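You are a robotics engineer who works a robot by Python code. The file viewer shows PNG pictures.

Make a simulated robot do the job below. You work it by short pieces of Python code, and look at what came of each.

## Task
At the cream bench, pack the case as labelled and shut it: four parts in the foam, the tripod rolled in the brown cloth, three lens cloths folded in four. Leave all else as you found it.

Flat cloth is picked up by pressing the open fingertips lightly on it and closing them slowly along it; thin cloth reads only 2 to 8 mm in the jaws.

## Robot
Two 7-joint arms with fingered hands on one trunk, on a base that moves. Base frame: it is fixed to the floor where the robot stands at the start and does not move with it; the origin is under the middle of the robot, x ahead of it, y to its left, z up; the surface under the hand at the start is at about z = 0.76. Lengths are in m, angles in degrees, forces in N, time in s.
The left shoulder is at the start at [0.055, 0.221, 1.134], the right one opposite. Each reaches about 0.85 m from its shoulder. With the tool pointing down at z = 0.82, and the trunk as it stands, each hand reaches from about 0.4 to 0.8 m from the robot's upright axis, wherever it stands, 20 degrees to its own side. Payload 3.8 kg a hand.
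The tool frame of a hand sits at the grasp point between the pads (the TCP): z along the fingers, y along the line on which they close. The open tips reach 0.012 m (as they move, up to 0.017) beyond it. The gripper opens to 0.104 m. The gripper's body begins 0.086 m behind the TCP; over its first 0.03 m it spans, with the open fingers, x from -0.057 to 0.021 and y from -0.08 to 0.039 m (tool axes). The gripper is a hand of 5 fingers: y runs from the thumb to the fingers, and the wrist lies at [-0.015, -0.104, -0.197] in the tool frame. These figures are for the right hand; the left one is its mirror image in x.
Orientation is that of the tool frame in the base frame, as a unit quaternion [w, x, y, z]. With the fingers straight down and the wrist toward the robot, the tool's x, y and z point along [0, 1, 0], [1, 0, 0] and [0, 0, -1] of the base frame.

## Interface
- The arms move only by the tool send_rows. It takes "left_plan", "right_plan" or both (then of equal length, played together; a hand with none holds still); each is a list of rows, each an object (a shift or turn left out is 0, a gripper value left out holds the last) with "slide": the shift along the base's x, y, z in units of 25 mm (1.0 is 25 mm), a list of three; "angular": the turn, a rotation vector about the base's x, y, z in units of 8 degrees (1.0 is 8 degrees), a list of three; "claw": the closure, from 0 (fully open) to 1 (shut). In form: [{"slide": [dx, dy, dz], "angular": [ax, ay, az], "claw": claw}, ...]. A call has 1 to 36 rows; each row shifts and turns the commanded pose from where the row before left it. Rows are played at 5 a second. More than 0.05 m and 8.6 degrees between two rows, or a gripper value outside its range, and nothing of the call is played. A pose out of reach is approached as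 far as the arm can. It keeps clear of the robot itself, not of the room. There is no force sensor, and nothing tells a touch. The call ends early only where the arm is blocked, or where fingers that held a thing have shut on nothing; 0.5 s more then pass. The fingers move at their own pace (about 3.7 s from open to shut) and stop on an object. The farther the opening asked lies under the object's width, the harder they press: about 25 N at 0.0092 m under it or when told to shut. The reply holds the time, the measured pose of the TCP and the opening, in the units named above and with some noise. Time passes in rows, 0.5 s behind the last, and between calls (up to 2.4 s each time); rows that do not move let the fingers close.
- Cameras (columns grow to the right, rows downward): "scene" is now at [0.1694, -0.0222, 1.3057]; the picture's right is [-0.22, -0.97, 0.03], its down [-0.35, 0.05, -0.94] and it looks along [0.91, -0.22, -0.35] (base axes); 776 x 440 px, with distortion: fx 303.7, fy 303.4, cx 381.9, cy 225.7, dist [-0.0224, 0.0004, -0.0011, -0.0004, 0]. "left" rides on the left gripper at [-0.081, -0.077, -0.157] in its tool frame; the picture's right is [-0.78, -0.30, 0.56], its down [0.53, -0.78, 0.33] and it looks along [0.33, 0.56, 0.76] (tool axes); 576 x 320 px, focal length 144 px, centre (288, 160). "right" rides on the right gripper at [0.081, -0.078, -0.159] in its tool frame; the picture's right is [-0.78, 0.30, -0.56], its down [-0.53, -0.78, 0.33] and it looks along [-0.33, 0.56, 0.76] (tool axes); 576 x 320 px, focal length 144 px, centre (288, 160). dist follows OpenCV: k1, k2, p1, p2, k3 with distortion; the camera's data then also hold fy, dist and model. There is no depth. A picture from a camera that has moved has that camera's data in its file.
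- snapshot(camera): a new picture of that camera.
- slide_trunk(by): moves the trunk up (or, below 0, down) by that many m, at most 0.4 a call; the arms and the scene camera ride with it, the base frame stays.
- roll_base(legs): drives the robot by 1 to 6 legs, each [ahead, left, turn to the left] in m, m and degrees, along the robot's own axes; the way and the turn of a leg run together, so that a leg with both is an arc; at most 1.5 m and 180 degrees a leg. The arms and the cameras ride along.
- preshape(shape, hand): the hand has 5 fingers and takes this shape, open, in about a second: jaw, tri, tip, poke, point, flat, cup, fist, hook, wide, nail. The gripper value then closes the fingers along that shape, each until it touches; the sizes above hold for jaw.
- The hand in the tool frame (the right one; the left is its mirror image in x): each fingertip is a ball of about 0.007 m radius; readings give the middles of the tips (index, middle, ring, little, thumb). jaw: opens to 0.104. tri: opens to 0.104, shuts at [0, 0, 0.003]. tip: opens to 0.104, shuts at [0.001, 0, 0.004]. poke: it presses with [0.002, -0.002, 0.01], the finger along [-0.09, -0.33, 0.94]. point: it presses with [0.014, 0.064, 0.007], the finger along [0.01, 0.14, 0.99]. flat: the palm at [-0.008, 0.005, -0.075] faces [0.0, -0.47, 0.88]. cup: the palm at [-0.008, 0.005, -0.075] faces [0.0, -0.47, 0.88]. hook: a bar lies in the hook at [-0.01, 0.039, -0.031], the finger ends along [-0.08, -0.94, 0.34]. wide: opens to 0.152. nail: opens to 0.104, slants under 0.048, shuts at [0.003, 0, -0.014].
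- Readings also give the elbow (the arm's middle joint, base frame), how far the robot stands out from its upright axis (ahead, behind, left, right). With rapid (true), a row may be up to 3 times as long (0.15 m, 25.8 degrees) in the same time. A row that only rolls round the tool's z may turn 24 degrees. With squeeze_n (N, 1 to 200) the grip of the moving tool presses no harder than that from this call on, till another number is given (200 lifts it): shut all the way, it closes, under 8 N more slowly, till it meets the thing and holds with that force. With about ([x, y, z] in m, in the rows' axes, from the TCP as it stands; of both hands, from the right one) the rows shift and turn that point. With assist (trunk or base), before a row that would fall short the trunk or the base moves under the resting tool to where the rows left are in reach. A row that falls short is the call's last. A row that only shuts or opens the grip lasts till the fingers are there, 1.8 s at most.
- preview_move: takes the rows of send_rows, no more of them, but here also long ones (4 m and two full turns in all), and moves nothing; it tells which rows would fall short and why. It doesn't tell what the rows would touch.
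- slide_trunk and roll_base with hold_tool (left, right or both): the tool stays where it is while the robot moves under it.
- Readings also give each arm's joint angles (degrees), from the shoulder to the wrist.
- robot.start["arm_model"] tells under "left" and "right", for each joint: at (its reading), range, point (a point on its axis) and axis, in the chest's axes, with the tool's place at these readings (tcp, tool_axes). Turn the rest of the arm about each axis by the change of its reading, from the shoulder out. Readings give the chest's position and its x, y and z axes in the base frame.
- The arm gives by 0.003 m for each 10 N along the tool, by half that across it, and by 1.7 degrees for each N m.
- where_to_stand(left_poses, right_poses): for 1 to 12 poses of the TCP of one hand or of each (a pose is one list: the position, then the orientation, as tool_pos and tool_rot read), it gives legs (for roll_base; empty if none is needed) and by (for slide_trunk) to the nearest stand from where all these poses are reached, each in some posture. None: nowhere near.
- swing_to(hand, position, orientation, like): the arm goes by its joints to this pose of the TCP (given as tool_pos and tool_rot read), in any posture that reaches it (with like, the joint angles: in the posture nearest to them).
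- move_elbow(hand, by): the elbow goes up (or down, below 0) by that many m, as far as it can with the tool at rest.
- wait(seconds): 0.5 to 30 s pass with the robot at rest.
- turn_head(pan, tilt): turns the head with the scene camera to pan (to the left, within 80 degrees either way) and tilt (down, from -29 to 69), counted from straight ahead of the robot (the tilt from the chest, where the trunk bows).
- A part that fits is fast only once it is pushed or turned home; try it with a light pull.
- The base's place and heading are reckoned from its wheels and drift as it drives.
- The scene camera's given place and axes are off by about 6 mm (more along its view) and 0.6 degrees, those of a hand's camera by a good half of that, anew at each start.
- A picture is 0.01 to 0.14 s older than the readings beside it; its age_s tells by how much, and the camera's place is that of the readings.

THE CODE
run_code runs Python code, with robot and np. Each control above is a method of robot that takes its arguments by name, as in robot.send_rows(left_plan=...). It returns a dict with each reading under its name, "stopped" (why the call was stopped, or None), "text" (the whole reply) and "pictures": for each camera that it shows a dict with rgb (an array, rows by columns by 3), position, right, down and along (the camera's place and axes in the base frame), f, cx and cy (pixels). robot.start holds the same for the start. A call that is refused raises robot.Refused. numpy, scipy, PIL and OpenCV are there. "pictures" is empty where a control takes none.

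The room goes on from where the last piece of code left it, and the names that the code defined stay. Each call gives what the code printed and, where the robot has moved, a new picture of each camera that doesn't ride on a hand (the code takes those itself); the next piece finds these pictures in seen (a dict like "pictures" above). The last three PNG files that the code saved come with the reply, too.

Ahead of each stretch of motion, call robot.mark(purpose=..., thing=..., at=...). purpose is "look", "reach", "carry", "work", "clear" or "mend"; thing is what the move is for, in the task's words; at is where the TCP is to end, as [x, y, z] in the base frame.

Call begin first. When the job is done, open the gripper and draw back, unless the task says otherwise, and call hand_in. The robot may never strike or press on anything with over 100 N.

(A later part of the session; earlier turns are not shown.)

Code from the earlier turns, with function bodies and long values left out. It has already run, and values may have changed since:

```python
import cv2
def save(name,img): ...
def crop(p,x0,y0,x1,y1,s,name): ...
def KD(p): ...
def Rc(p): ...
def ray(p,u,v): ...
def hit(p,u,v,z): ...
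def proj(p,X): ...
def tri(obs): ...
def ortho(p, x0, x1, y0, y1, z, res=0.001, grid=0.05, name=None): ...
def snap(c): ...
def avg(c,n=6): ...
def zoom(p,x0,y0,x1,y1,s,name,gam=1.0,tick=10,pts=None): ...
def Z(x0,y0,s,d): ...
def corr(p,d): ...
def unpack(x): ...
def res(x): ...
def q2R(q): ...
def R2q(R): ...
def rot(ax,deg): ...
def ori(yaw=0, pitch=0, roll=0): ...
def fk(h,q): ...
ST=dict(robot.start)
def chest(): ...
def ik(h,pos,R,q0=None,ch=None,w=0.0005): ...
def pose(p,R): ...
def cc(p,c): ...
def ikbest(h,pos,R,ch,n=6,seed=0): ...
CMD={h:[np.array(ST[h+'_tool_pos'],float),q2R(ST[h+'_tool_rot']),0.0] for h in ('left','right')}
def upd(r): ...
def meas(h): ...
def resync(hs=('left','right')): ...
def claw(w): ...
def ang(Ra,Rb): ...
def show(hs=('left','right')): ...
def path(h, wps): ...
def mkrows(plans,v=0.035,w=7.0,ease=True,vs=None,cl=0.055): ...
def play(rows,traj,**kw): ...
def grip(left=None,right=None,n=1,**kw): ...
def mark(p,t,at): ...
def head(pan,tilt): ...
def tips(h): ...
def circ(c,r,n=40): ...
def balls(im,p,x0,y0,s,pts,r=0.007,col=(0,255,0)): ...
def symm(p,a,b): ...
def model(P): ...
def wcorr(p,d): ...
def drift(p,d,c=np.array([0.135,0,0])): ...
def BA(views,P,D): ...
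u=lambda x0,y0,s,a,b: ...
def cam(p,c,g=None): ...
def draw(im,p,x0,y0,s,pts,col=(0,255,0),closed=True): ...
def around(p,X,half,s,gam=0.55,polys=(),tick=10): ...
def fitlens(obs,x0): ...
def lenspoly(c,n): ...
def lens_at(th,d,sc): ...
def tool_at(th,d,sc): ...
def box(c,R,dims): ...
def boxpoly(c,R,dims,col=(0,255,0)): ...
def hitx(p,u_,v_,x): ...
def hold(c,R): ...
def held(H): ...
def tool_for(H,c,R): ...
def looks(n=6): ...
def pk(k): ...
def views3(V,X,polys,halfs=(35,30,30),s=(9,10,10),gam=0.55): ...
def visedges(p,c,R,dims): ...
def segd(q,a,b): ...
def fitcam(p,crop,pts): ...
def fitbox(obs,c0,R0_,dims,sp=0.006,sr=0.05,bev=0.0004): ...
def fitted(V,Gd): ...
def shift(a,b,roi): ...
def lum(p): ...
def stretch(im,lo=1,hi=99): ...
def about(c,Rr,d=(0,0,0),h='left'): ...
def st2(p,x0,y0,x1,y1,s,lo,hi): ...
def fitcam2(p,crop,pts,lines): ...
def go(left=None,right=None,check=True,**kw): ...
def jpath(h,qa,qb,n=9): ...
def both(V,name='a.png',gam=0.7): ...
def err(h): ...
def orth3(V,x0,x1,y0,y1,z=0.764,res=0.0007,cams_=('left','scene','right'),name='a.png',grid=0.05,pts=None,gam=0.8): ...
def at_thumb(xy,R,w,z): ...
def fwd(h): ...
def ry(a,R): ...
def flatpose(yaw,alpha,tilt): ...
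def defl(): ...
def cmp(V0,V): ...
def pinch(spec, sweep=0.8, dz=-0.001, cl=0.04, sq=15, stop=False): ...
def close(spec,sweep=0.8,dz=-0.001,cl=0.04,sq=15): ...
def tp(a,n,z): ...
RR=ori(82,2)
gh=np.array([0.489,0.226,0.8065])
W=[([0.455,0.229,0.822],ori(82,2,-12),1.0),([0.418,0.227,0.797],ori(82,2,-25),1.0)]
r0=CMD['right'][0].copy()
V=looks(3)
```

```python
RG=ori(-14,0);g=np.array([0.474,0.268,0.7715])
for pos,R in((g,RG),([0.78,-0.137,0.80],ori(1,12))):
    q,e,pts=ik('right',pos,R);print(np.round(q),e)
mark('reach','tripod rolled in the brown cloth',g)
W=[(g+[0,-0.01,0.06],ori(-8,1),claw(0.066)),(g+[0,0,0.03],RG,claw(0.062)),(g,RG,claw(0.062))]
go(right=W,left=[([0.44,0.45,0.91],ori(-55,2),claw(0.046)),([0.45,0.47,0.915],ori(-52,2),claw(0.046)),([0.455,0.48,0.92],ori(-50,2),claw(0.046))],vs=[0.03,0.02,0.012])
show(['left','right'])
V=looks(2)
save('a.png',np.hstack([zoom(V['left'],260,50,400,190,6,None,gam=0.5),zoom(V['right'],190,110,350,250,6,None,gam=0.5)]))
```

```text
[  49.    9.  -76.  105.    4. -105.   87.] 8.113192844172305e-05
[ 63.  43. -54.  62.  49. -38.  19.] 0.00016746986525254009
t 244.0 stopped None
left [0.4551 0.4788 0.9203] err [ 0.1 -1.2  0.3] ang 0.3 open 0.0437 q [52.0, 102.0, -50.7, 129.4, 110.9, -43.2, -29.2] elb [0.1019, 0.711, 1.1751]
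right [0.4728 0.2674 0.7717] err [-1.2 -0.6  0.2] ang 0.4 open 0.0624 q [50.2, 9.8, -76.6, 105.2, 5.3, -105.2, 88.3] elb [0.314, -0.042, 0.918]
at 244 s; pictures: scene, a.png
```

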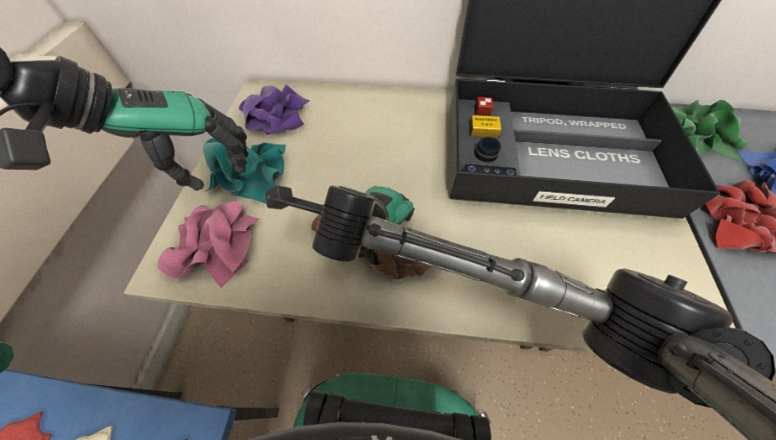

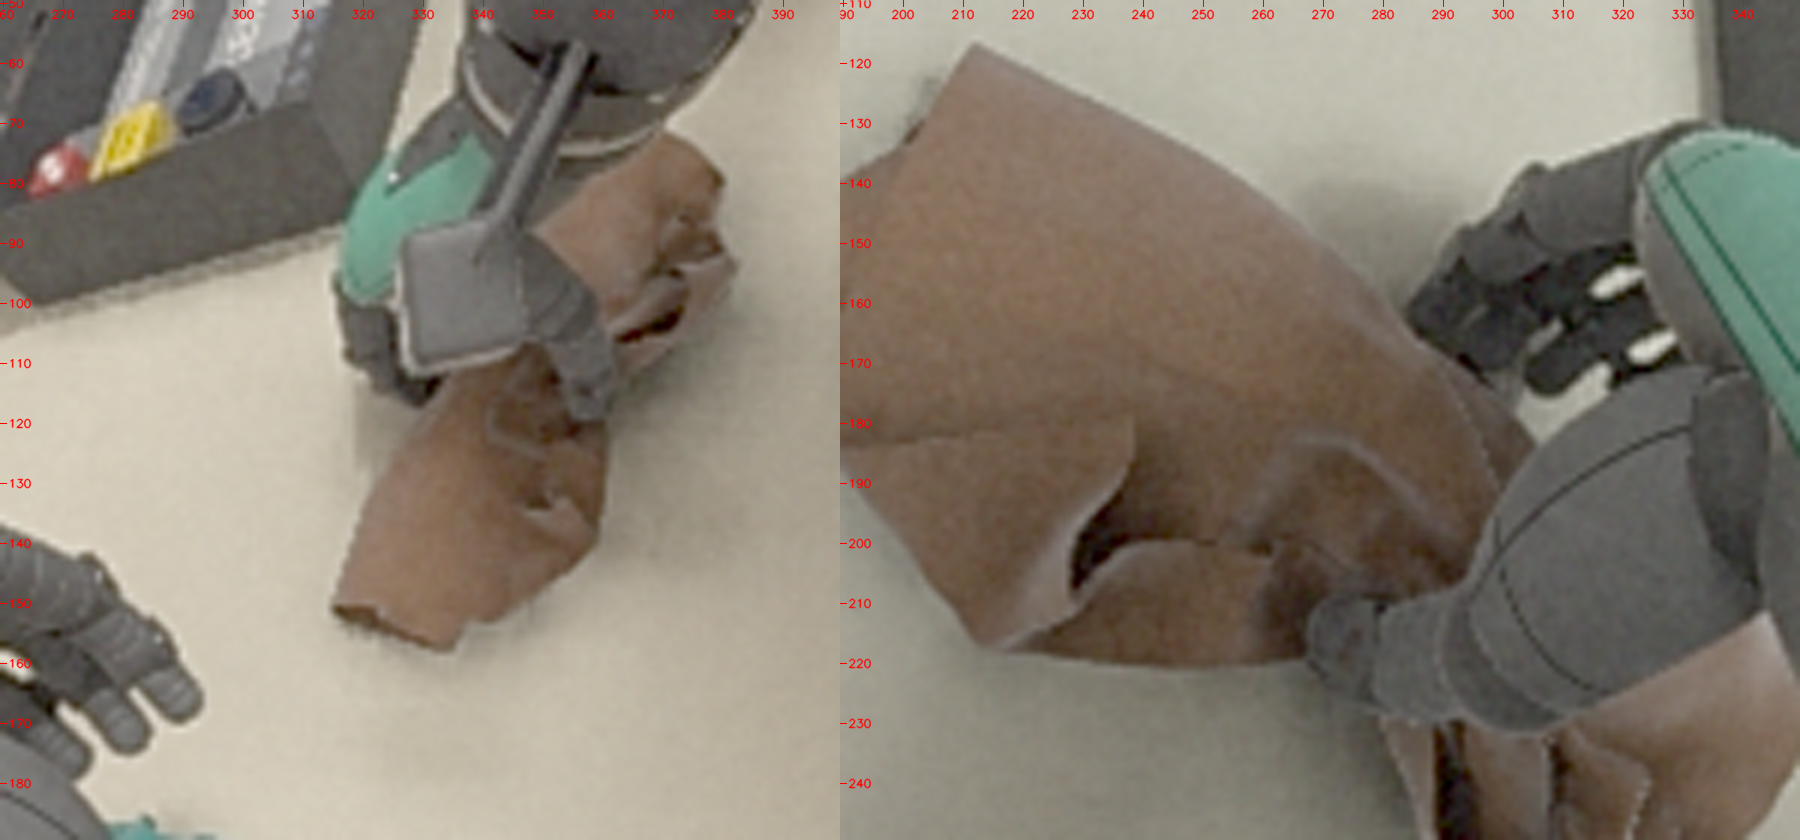

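```python
g=g+[0,0,-0.0022]
go(right=[(g,RG,claw(0.056)),(g,RG,claw(0.022))],cl=0.055,ease=False,squeeze_n=15)
grip(right=1.0,squeeze_n=15)
show(['right']);print(ST['right_fingertips'])
V=looks(2)
save('a.png',np.hstack([zoom(V['left'],260,50,400,190,6,None,gam=0.5),zoom(V['right'],190,110,350,250,6,None,gam=0.5)]))
```

```text
t 246.9 stopped None
right [0.4725 0.2676 0.7713] err [-1.5 -0.4  2. ] ang 0.4 open 0.0293 q [50.1, 9.8, -76.7, 105.1, 5.2, -105.0, 88.3] elb [0.314, -0.042, 0.918]
[[0.0059, 0.0232, 0.0041], [-0.0107, 0.0215, 0.0046], [-0.0283, 0.0209, 0.0017], [-0.0413, 0.019, -0.0126], [0.0006, -0.0241, 0.0031]]
at 247 s; pictures: scene, a.png
```

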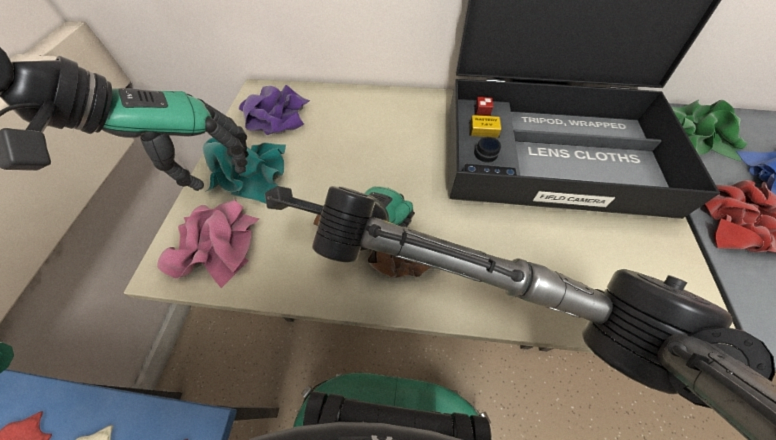

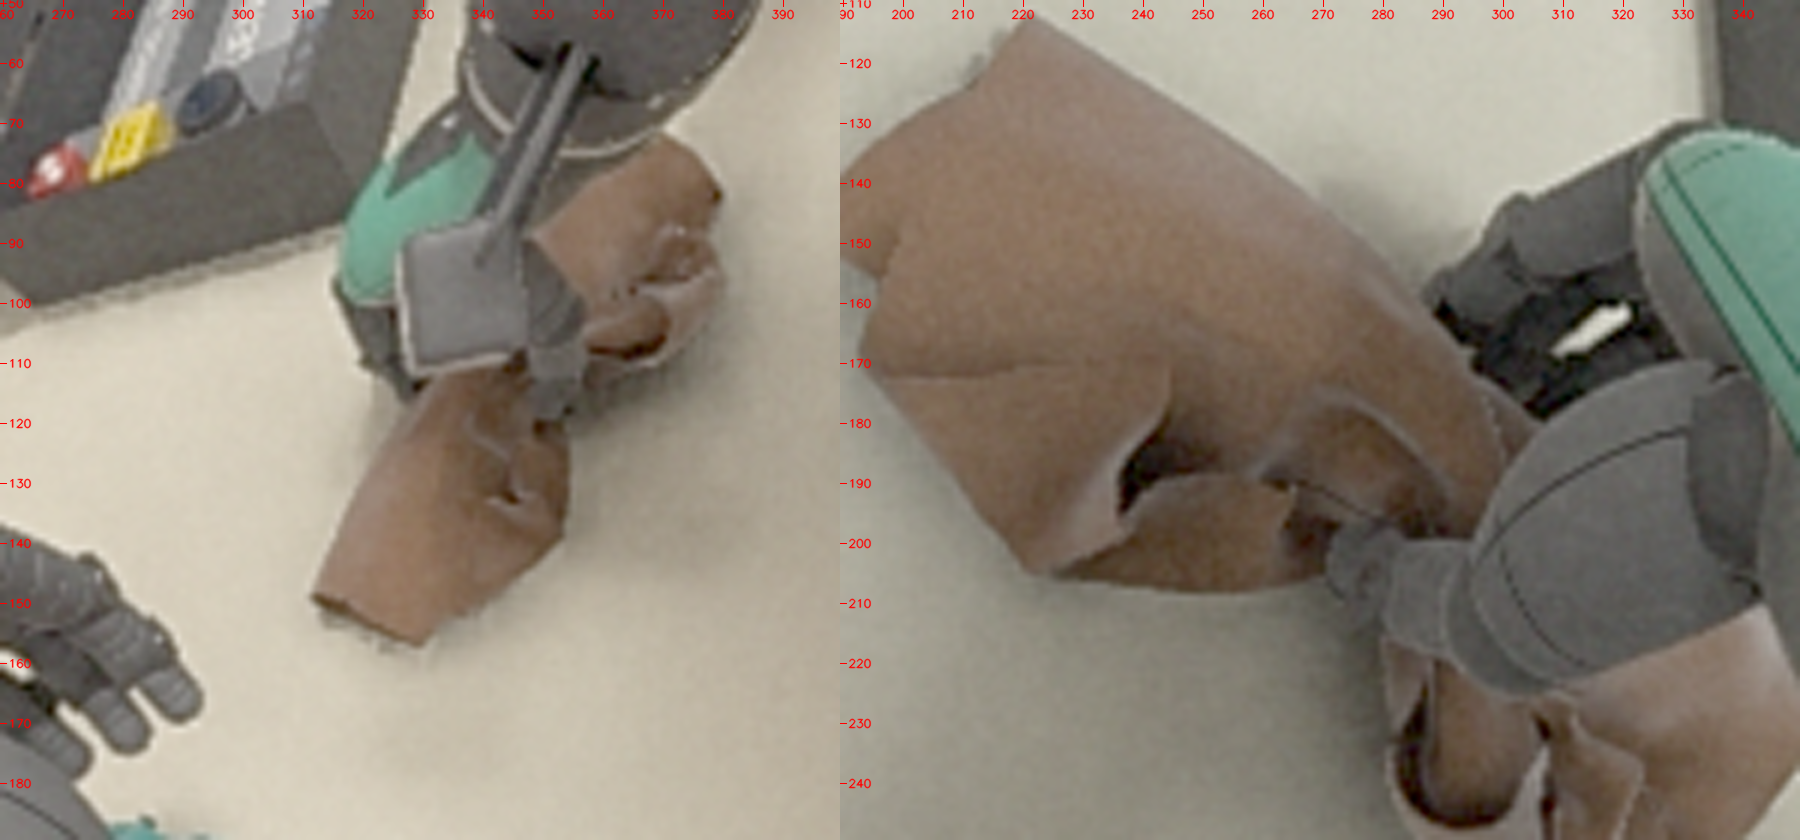

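```python
W=[(g+[0,0,0.03],ori(-14,2),1.0),([0.485,0.22,0.87],ori(-4,8),1.0)]
mark('carry','tripod rolled in the brown cloth',[0.78,-0.137,0.80])
go(right=W,vs=[0.010,0.025],squeeze_n=15)
show(['right']);print(ST['right_fingertips'])
V=looks(2)
save('a.png',np.hstack([zoom(V['left'],260,10,420,170,5,None,gam=0.5),zoom(V['right'],170,100,390,260,5,None,gam=0.5)]))
```

```text
t 249.1 stopped None
right [0.4839 0.2192 0.8707] err [-1.1 -0.8  0.7] ang 0.1 open 0.0113 q [56.6, 21.0, -71.8, 124.5, 8.5, -107.9, 78.0] elb [0.3322, -0.0992, 0.95]
[[0.0067, 0.0127, 0.0031], [-0.0113, 0.0113, 0.0027], [-0.0275, 0.0148, -0.0009], [-0.0414, 0.0106, -0.0117], [0.0005, -0.0007, -0.0011]]
at 249 s; pictures: scene, a.png
```

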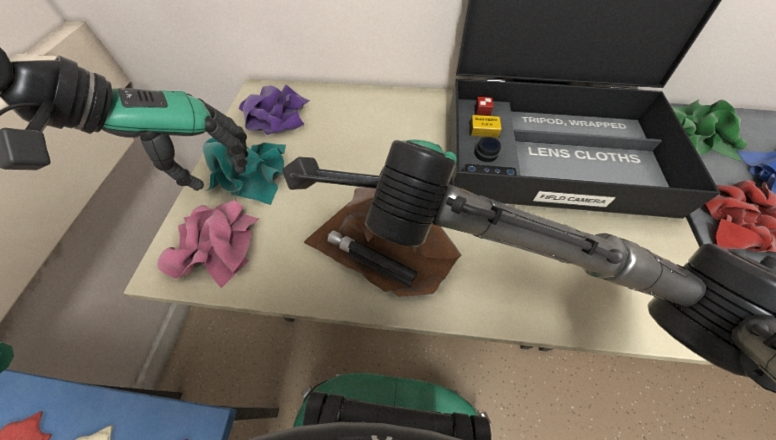

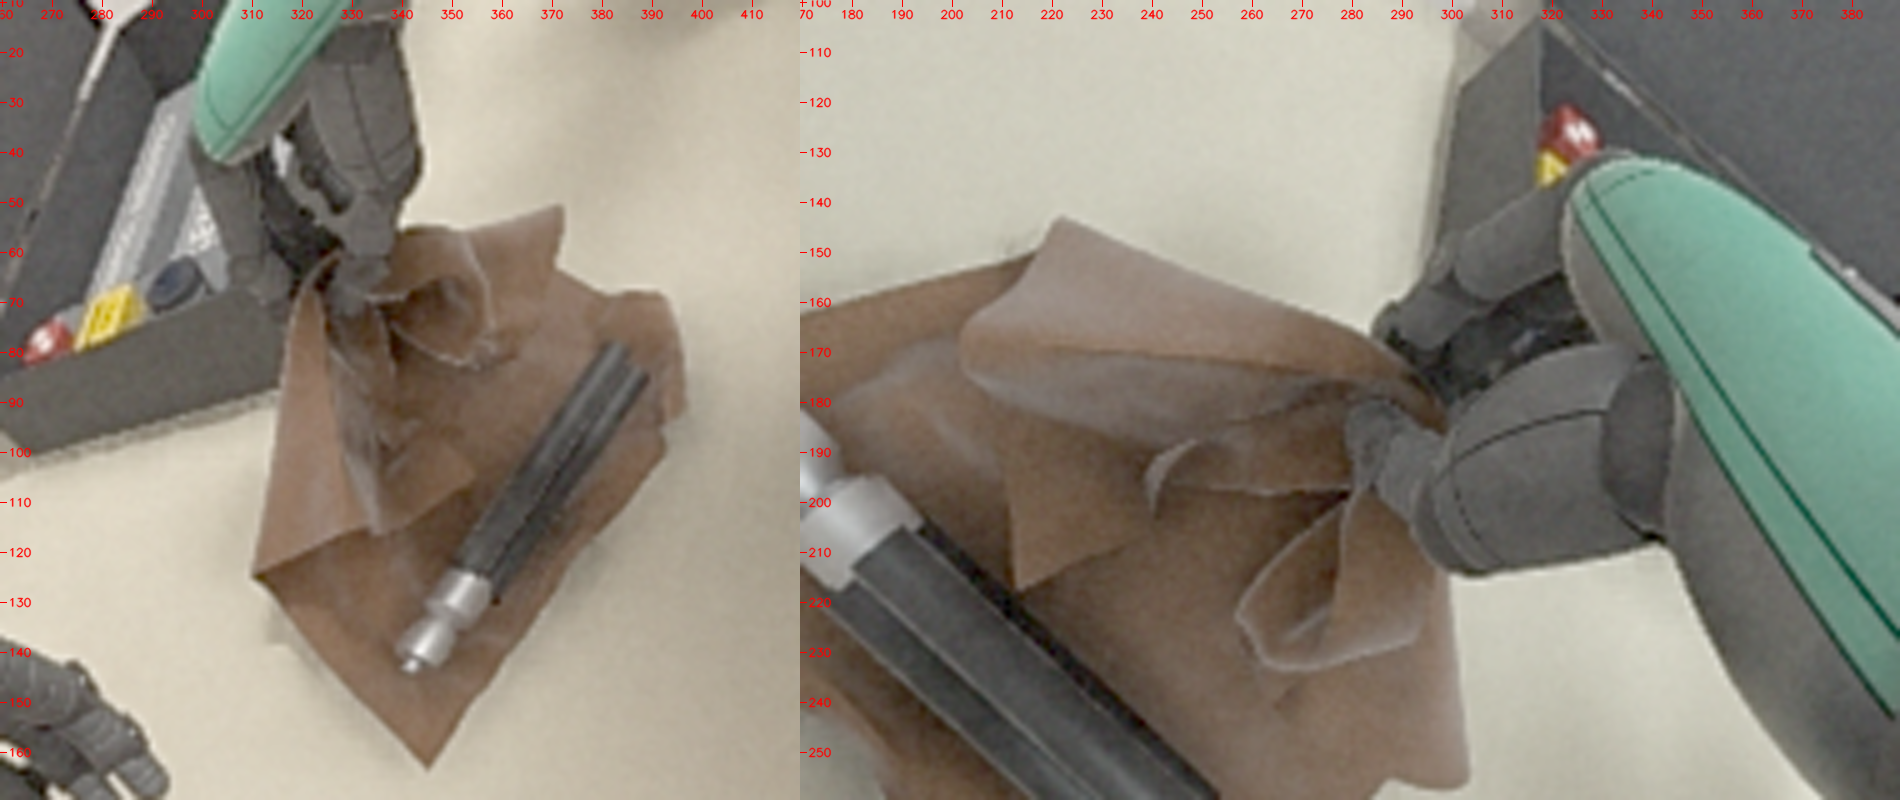

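```python
V=looks(4)
orth3(V,0.33,0.62,0.10,0.44,z=0.766,res=0.0006,name='c.png',gam=0.55)
zoom(V['scene'],290,160,470,305,6,'b.png',gam=0.6)
save('a.png',cv2.resize((255*(V['right']['rgb']/255.)**0.6).astype(np.uint8),None,fx=2.6,fy=2.6,interpolation=cv2.INTER_CUBIC))
```

```text
at 251 s; pictures: c.png, b.png, a.png
```

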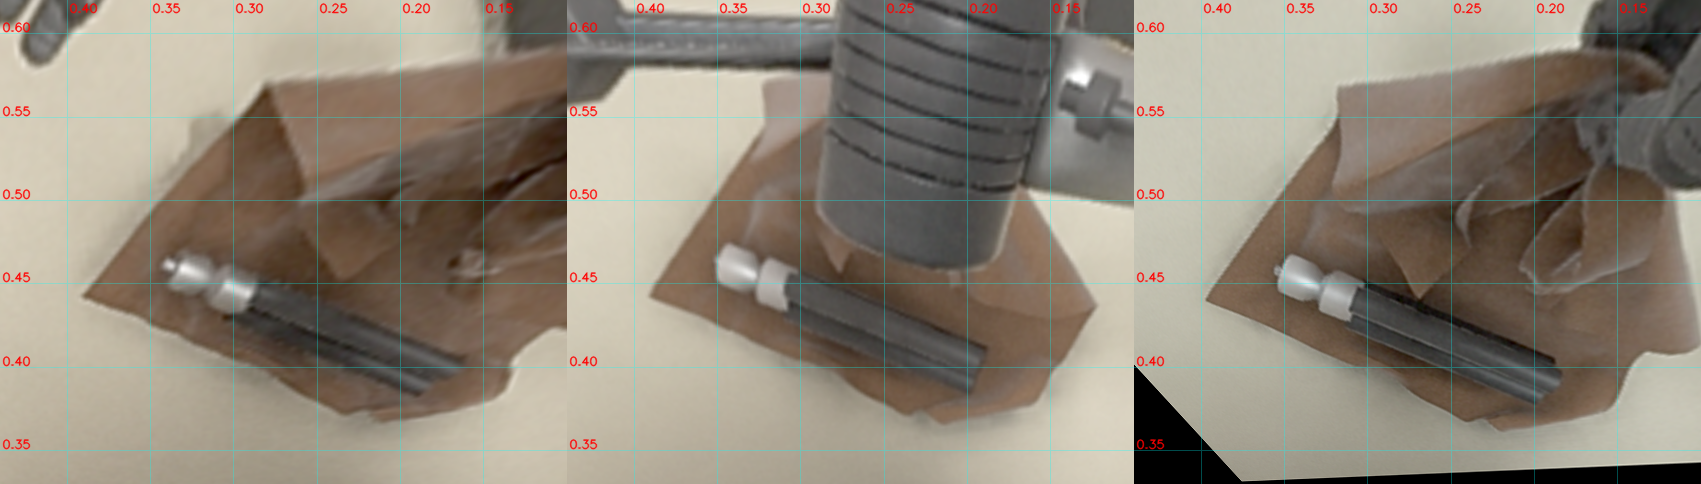

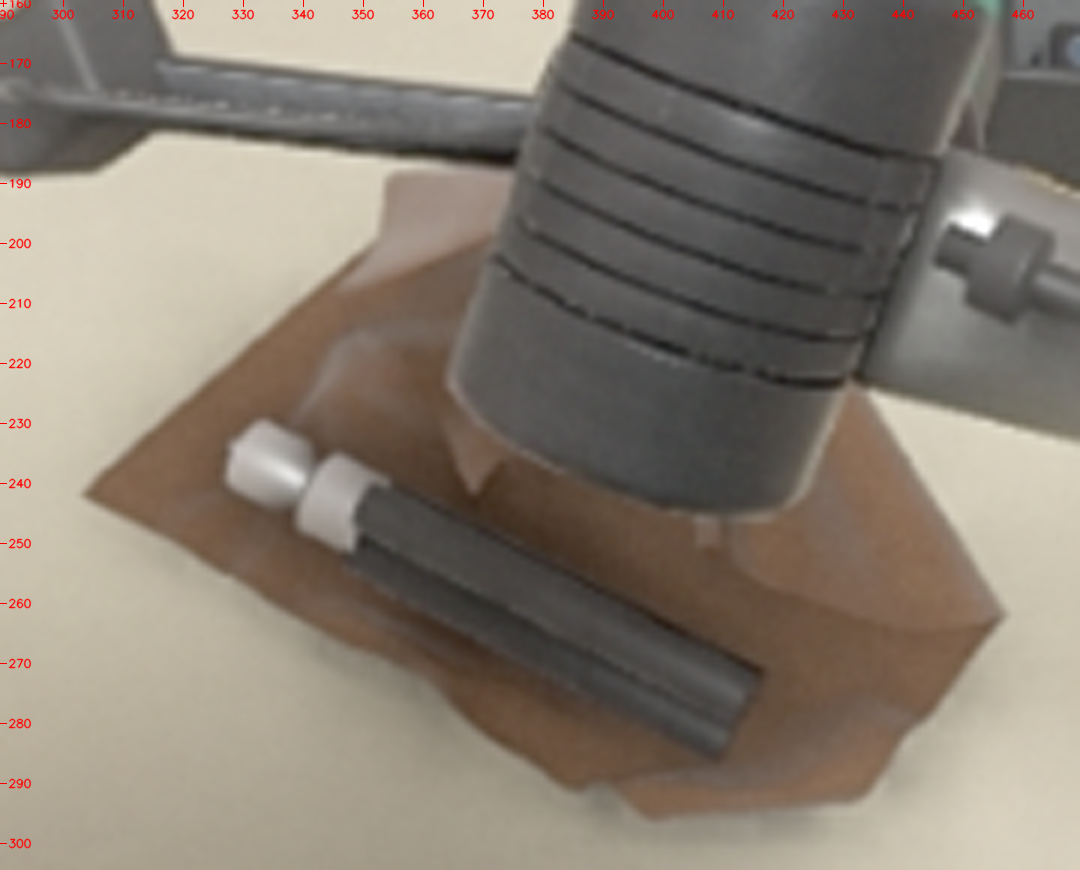

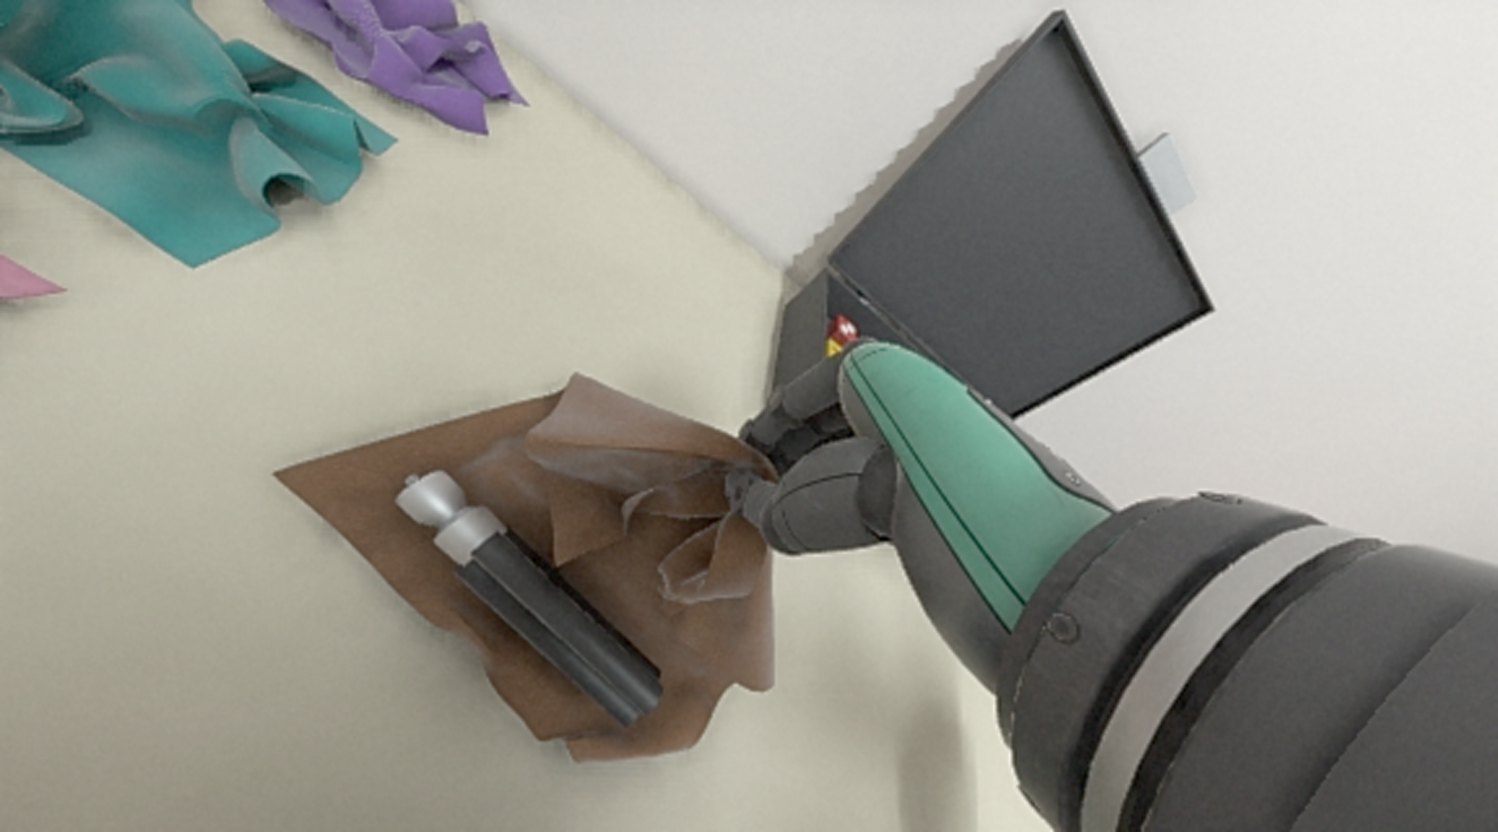

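```python
ps_=cam(V['scene'],'scene','h2');pl_=cam(V['left'],'left');pr_=cam(V['right'],'right')
print('far-left corner',tri([(pr_,555/2.6,565/2.6),(ps_,368.5,242)]))
print('near-left corner',tri([(pr_,275/2.6,472/2.6),(ps_,303.5,242)]))
print('head tip',tri([(pr_,411/2.6,479/2.6),(ps_,327.5,233.5)]))
for nm,uv in(('foot top',(415,274)),('foot near',(409,284)),('leg top start',(352,242))): print(nm,hit(ps_,*uv,0.782))
print(tri([(pr_,652/2.6,700/2.6),(ps_,413,277)]))
```

```text
far-left corner (array([0.435 , 0.2729, 0.8031]), [array([ 2.1, -0.9]), array([-1.3,  1. ])])
near-left corner (array([0.439 , 0.3908, 0.7732]), [array([3.4, 1.1]), array([-1.6, -0.3])])
head tip (array([0.4527, 0.3478, 0.7866]), [array([2.2, 0.1]), array([-1.2,  0.2])])
foot top [0.3999 0.1914 0.782 ]
foot near [0.382  0.1994 0.782 ]
leg top start [0.4446 0.302  0.782 ]
(array([0.3918, 0.1954, 0.785 ]), [array([ 1.1, -0.9]), array([-0.8,  0.7])])
at 251 s; pictures: none, as the robot has not moved
```

```python
mark('mend','brown cloth',[0.60,0.265,0.80])
go(right=[([0.55,0.245,0.84],ori(-6,6),1.0),([0.605,0.265,0.80],ori(-8,4),1.0)],v=0.022)
go(right=[([0.607,0.265,0.80],ori(-8,4),claw(0.04))],cl=0.1,ease=False)
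mark('mend','tripod',[0.43,0.255,0.82])
go(right=[([0.595,0.262,0.85],ori(-10,4),claw(0.052)),([0.47,0.25,0.845],ori(-16,6),claw(0.052))])
show(['right'])
V=looks(3)
orth3(V,0.33,0.66,0.10,0.44,z=0.772,res=0.0006,name='c.png',gam=0.55)
```

```text
t 257.7 stopped None
right [0.4684 0.2487 0.8456] err [-1.6 -1.3  0.6] ang 0.2 open 0.0511 q [68.6, 12.9, -85.2, 115.5, 19.3, -114.2, 101.5] elb [0.3689, -0.0579, 0.9879]
at 258 s; pictures: scene, c.png
```

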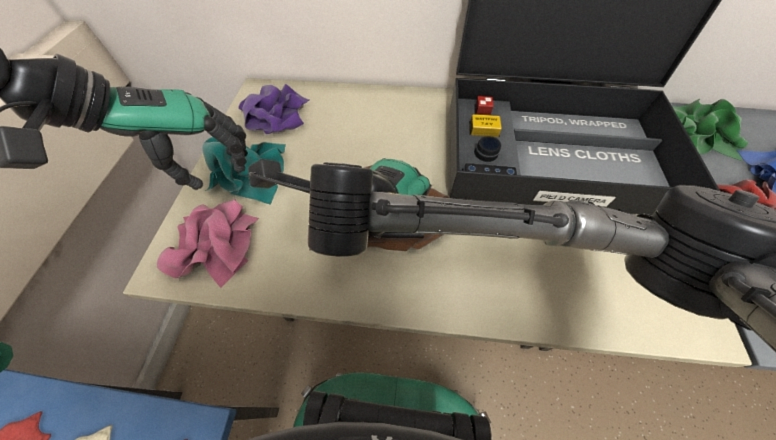

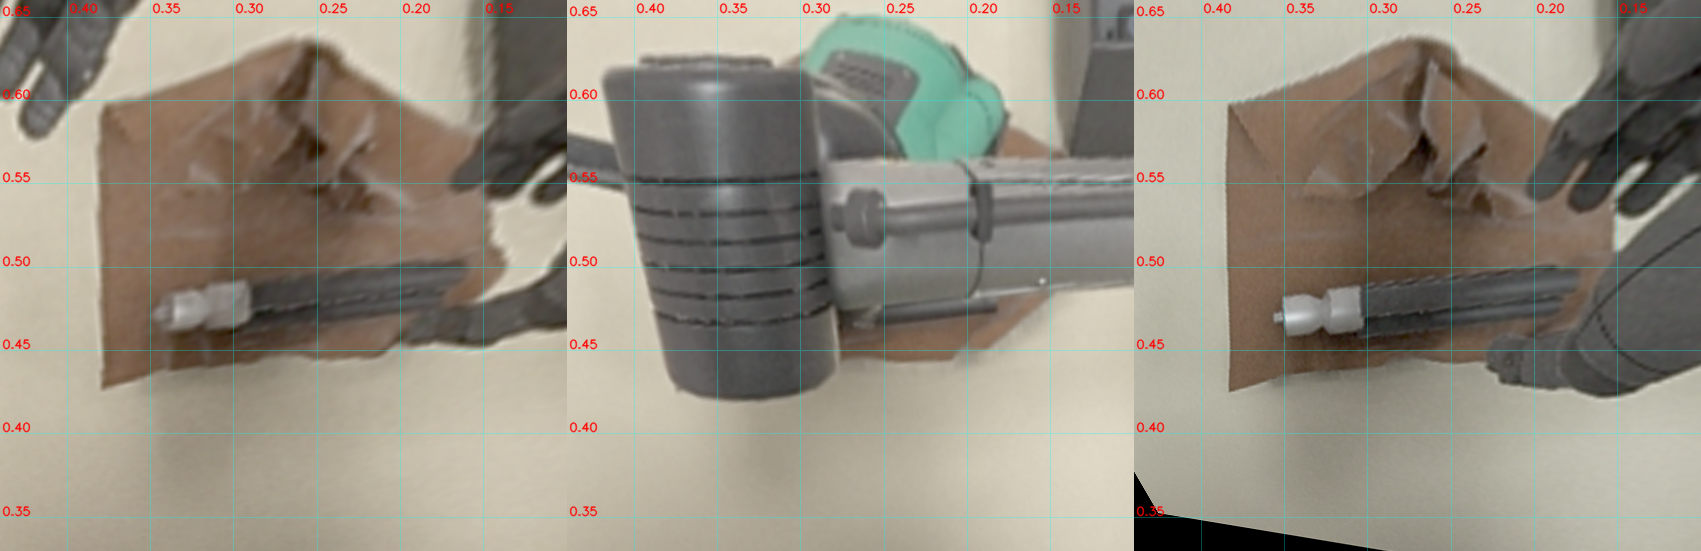

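```python
RG=ori(6,0);g=np.array([0.4755,0.262,0.7725])
mark('mend','tripod',g)
go(right=[(g+[0,0,0.028],ori(3,1),claw(0.046)),(g,RG,claw(0.044))],vs=[0.02,0.012])
show(['right'])
go(right=[(g,RG,claw(0.02))],cl=0.07,ease=False,squeeze_n=15)
grip(right=1.0,squeeze_n=15)
show(['right']);print(ST['right_fingertips'])
go(right=[(g+[0,0,0.025],RG,1.0)],v=0.008)
show(['right']);print(ST['right_fingertips'])
V=looks(2)
save('a.png',np.hstack([zoom(V['left'],260,30,420,190,5,None,gam=0.5),zoom(V['right'],170,100,390,260,5,None,gam=0.5)]))
```

```text
t 259.5 stopped None
right [0.4741 0.2607 0.7734] err [-1.4 -1.3  0.9] ang 0.3 open 0.0452 q [67.0, 20.1, -90.5, 112.0, 20.8, -88.2, 86.2] elb [0.358, -0.094, 0.9829]
t 261.5 stopped None
right [0.4744 0.2611 0.7745] err [-1.1 -0.9  2. ] ang 0.3 open 0.0277 q [67.1, 20.1, -90.4, 112.1, 20.9, -88.2, 86.2] elb [0.3579, -0.093, 0.983]
[[0.006, 0.0203, 0.0041], [-0.0112, 0.0216, 0.004], [-0.0286, 0.0218, -0.0001], [-0.0437, 0.0176, -0.0122], [0.0006, -0.0181, 0.0019]]
t 262.8 stopped None
right [0.4738 0.261  0.7985] err [-1.7 -1.   1. ] ang 0.3 open 0.0269 q [68.3, 20.2, -88.1, 114.4, 23.1, -91.0, 85.1] elb [0.362, -0.0941, 0.99]
[[0.006, 0.0203, 0.0041], [-0.0111, 0.0209, 0.0036], [-0.0286, 0.0218, -0.0001], [-0.0437, 0.0176, -0.0122], [0.0006, -0.0181, 0.0019]]
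at 263 s; pictures: scene, a.png
```

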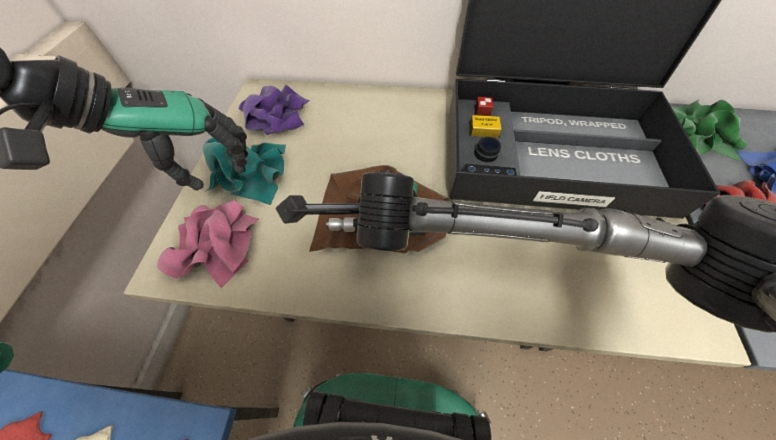

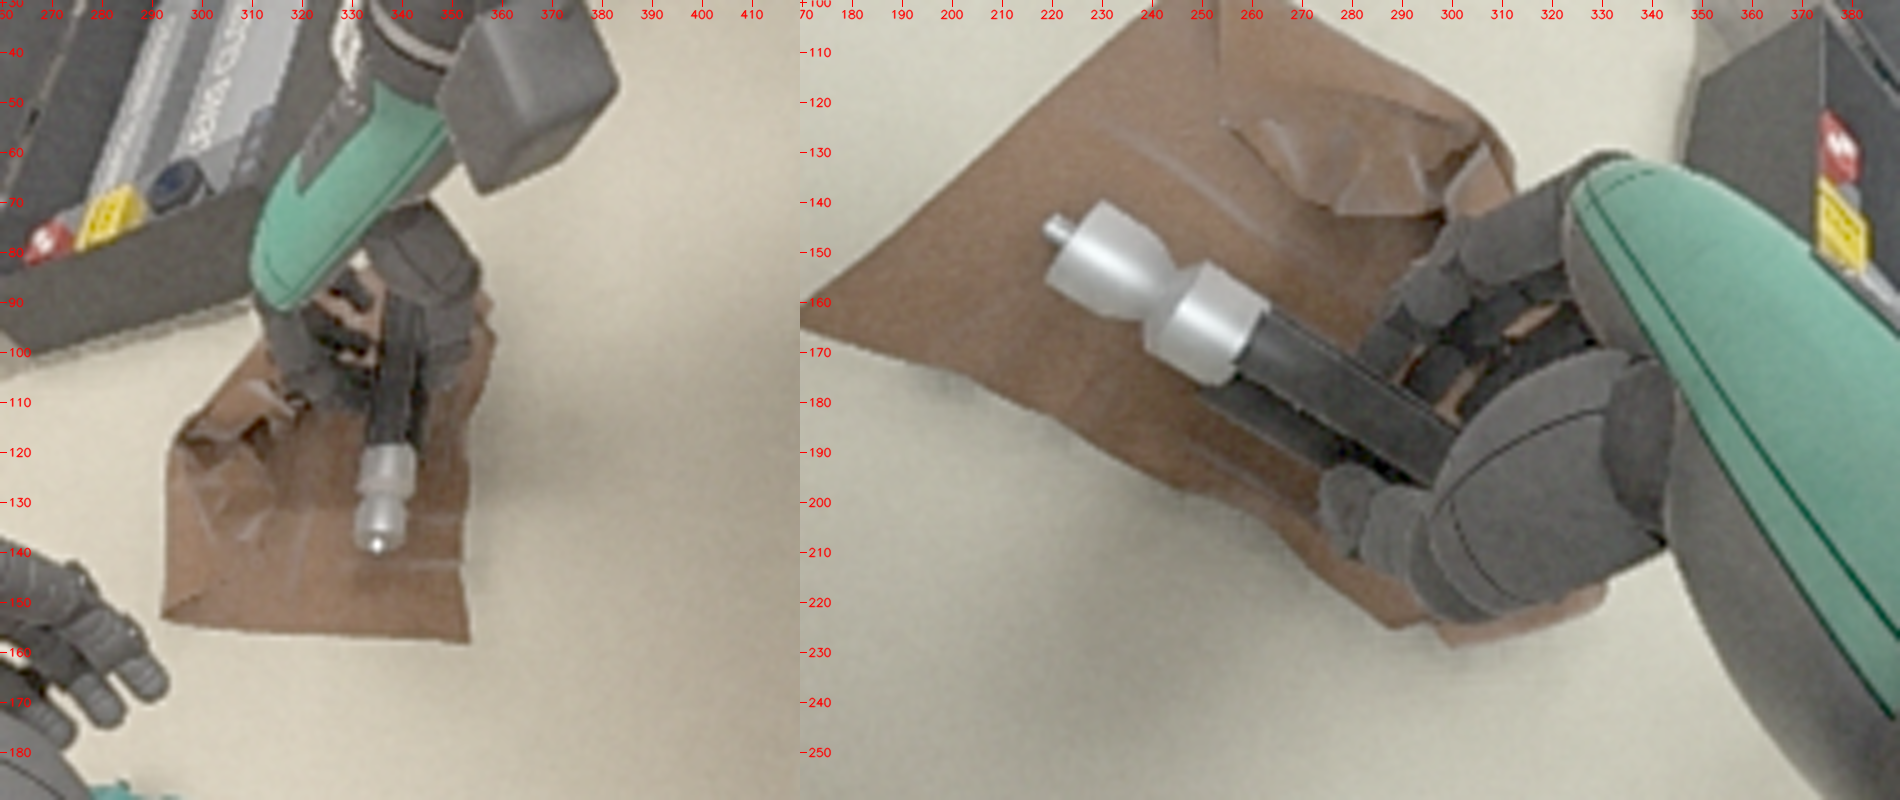

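```python
ts=np.array([0.47,-0.01,0.7715]);RL=ori(-25,2);gl=np.array([0.4607,0.3574,0.7705])
mark('mend','tripod',ts)
go(right=[([0.473,0.20,0.815],ori(5,0),1.0),([0.47,0.02,0.805],ori(0,0),1.0),(ts,ori(0,0),1.0)],
   left=[([0.455,0.46,0.905],ori(-45,2),claw(0.04)),(gl+[0,0.01,0.055],ori(-28,2),claw(0.036)),(gl+[0,0,0.022],RL,claw(0.036))],vs=[0.03,0.035,0.012])
show(['left','right'])
go(right=[(ts,ori(0,0),claw(0.044))],cl=0.1,ease=False)
go(right=[(ts+[0,0.005,0.05],ori(4,2),claw(0.05)),([0.45,0.06,0.90],ori(30,15),claw(0.06))])
V=looks(3)
orth3(V,0.38,0.66,0.12,0.44,z=0.765,res=0.0006,name='c.png',gam=0.55,pts=tips('left')[[0,1,4]])
```

```text
t 265.9 stopped None
left [0.4606 0.3559 0.7936] err [-0.1 -1.5  1.1] ang 0.2 open 0.0355 q [39.1, 71.0, -59.3, 135.7, 31.2, -53.7, 46.7] elb [0.187, 0.6889, 1.038]
right [ 0.4688 -0.0106  0.7744] err [-1.2 -0.6  2.9] ang 0.2 open 0.0273 q [61.8, 74.7, -85.9, 134.6, 22.4, -62.0, 77.9] elb [0.2029, -0.2948, 1.0709]
Traceback (most recent call last):
  File "code127", line 7, in <module>
    go(right=[(ts+[0,0.005,0.05],ori(4,2),claw(0.05)),([0.45,0.06,0.90],ori(30,15),claw(0.06))])
    ~~^^^^^^^^^^^^^^^^^^^^^^^^^^^^^^^^^^^^^^^^^^^^^^^^^^^^^^^^^^^^^^^^^^^^^^^^^^^^^^^^^^^^^^^^^^
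  File "code57", line 8, in go
    if 'every row is in reach' not in r['text']: raise RuntimeError(r['text'])
                                                 ^^^^^^^^^^^^^^^^^^^^^^^^^^^^^
RuntimeError: right hand would fall short: row 4, 5, 6, 7 (row 4: joint 4 at its end (1 is at the shoulder); short by 0.013 m and 3.0 degrees; the last pose is in reach with the trunk moved by 0.05 m; with assist the robot looks for a place from which the rows are in reach)
right fingertips at the last pose, as now bent (base frame): [[0.471, 0.078, 0.904], [0.48, 0.064, 0.904], [0.487, 0.048, 0.908], [0.494, 0.035, 0.92], [0.425, 0.045, 0.89]]
at 268 s; pictures: scene
```

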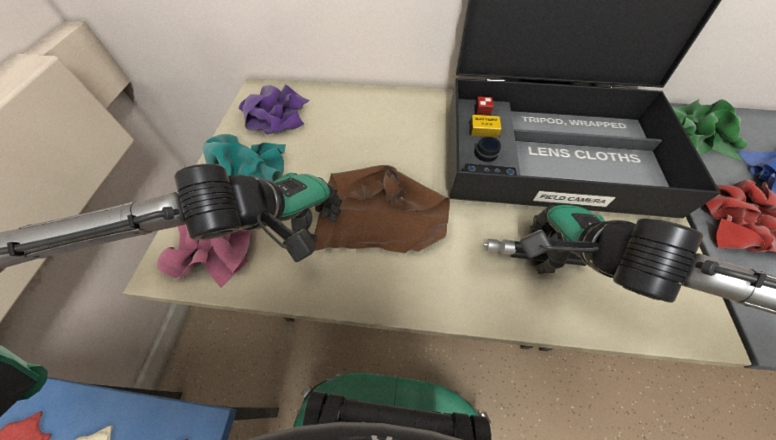

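```python
V=looks(3)
orth3(V,0.38,0.66,0.12,0.44,z=0.765,res=0.0006,name='c.png',gam=0.55,pts=tips('left')[[0,1,4]])
zoom(V['scene'],290,150,470,270,6,'b.png',gam=0.55)
```

```text
at 268 s; pictures: c.png, b.png
```

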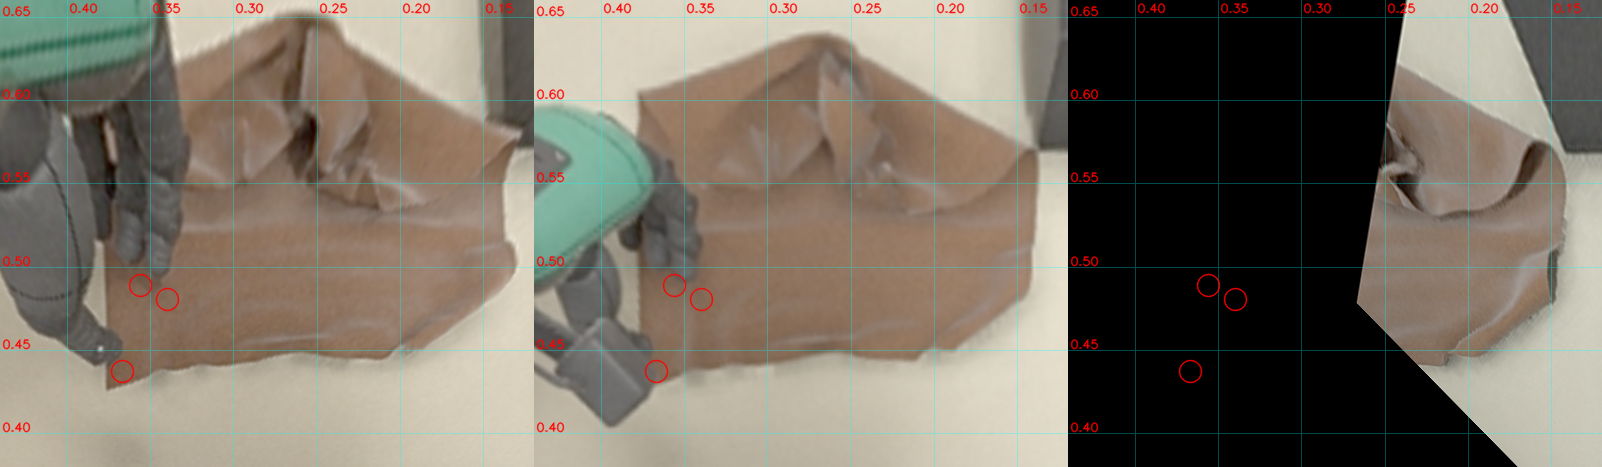

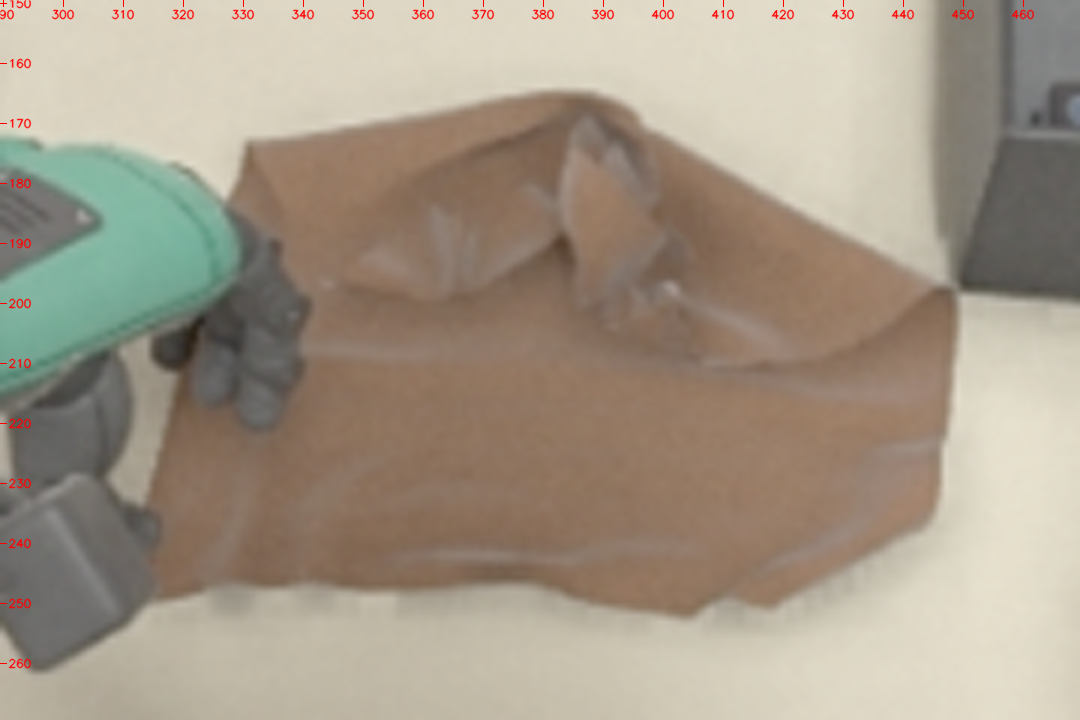

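```python
mark('mend','brown cloth',gl)
go(left=[(gl,RL,claw(0.036))],right=[(ts+[0,0.004,0.04],ori(3,0),claw(0.046))],v=0.012)
print(err('left'))
d=np.array([np.cos(np.radians(-25)),np.sin(np.radians(-25)),0])
go(left=[(gl+d*0.015+[0,0,-0.001],RL,1.0)],right=[([0.50,0.04,0.875],ori(40,5),claw(0.06))],cl=0.04,ease=False,squeeze_n=15)
grip(left=1.0,squeeze_n=15)
show(['left','right']);print(ST['left_fingertips'])
V=looks(2)
zoom(V['left'],220,110,380,250,6,'a.png',gam=0.5)
```

```text
[-0.0005 -0.0018  0.004 ]
t 272.1 stopped None
left [0.4748 0.35   0.7728] err [ 0.5 -1.1  3.3] ang 0.5 open 0.0066 q [38.4, 66.8, -60.2, 130.9, 28.9, -52.6, 45.5] elb [0.195, 0.6789, 1.0199]
right [0.4981 0.0388 0.8763] err [-1.9 -1.2  1.3] ang 0.4 open 0.0605 q [77.2, 77.8, -81.2, 132.1, 63.6, -43.4, 21.6] elb [0.2031, -0.301, 1.104]
[[-0.006, 0.0097, 0.0039], [0.0111, 0.0076, 0.0018], [0.0271, 0.0047, 0.0009], [0.044, 0.0067, -0.0119], [-0.0022, -0.003, 0.0002]]
at 272 s; pictures: scene, a.png
```

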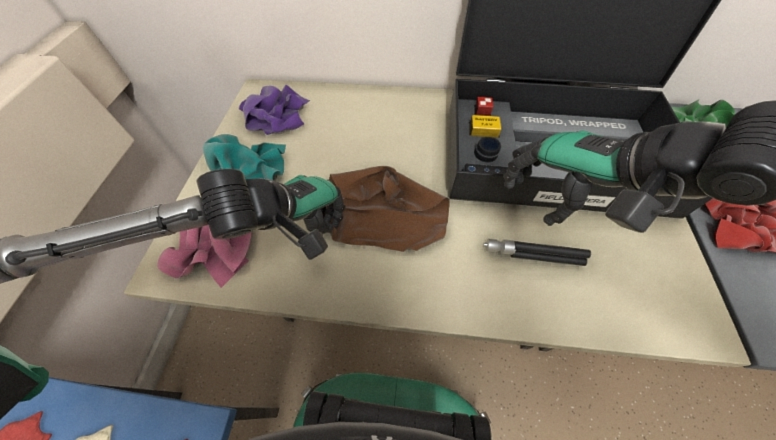

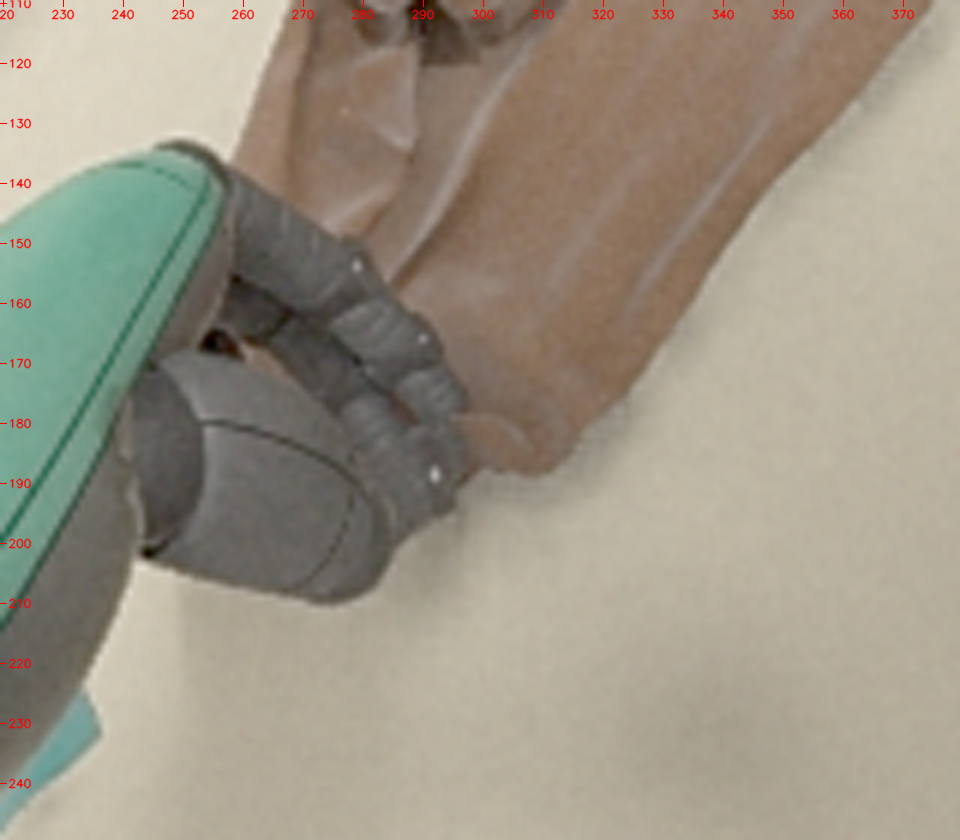

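```python
mark('mend','brown cloth',[0.58,0.33,1.10])
go(left=[([0.485,0.347,0.83],ori(-25,4),1.0)],v=0.02)
print(ST['left_opening'])
if ST['left_opening']>0.0025:
    go(left=[([0.53,0.335,0.96],ori(-30,20),1.0),([0.58,0.33,1.11],ori(-35,42),1.0)],v=0.035)
show(['left','right'])
V=looks(2)
zoom(V['scene'],240,20,480,280,4,'b.png',gam=0.6)
save('a.png',np.vstack([cv2.resize((255*(V[c]['rgb']/255.)**0.65).astype(np.uint8),None,fx=2,fy=2,interpolation=cv2.INTER_CUBIC) for c in('left','right')]))
```

```text
0.0062
t 276.0 stopped None
left [0.5798 0.3286 1.1106] err [-0.2 -1.4  0.6] ang 0.1 open 0.0035 q [59.2, 73.1, -37.1, 131.9, 57.3, -34.3, 33.2] elb [0.208, 0.695, 1.0858]
right [0.4984 0.0386 0.876 ] err [-1.6 -1.4  1. ] ang 0.4 open 0.0605 q [77.2, 77.8, -81.2, 132.2, 63.7, -43.4, 21.6] elb [0.2031, -0.301, 1.104]
at 276 s; pictures: scene, b.png, a.png
```

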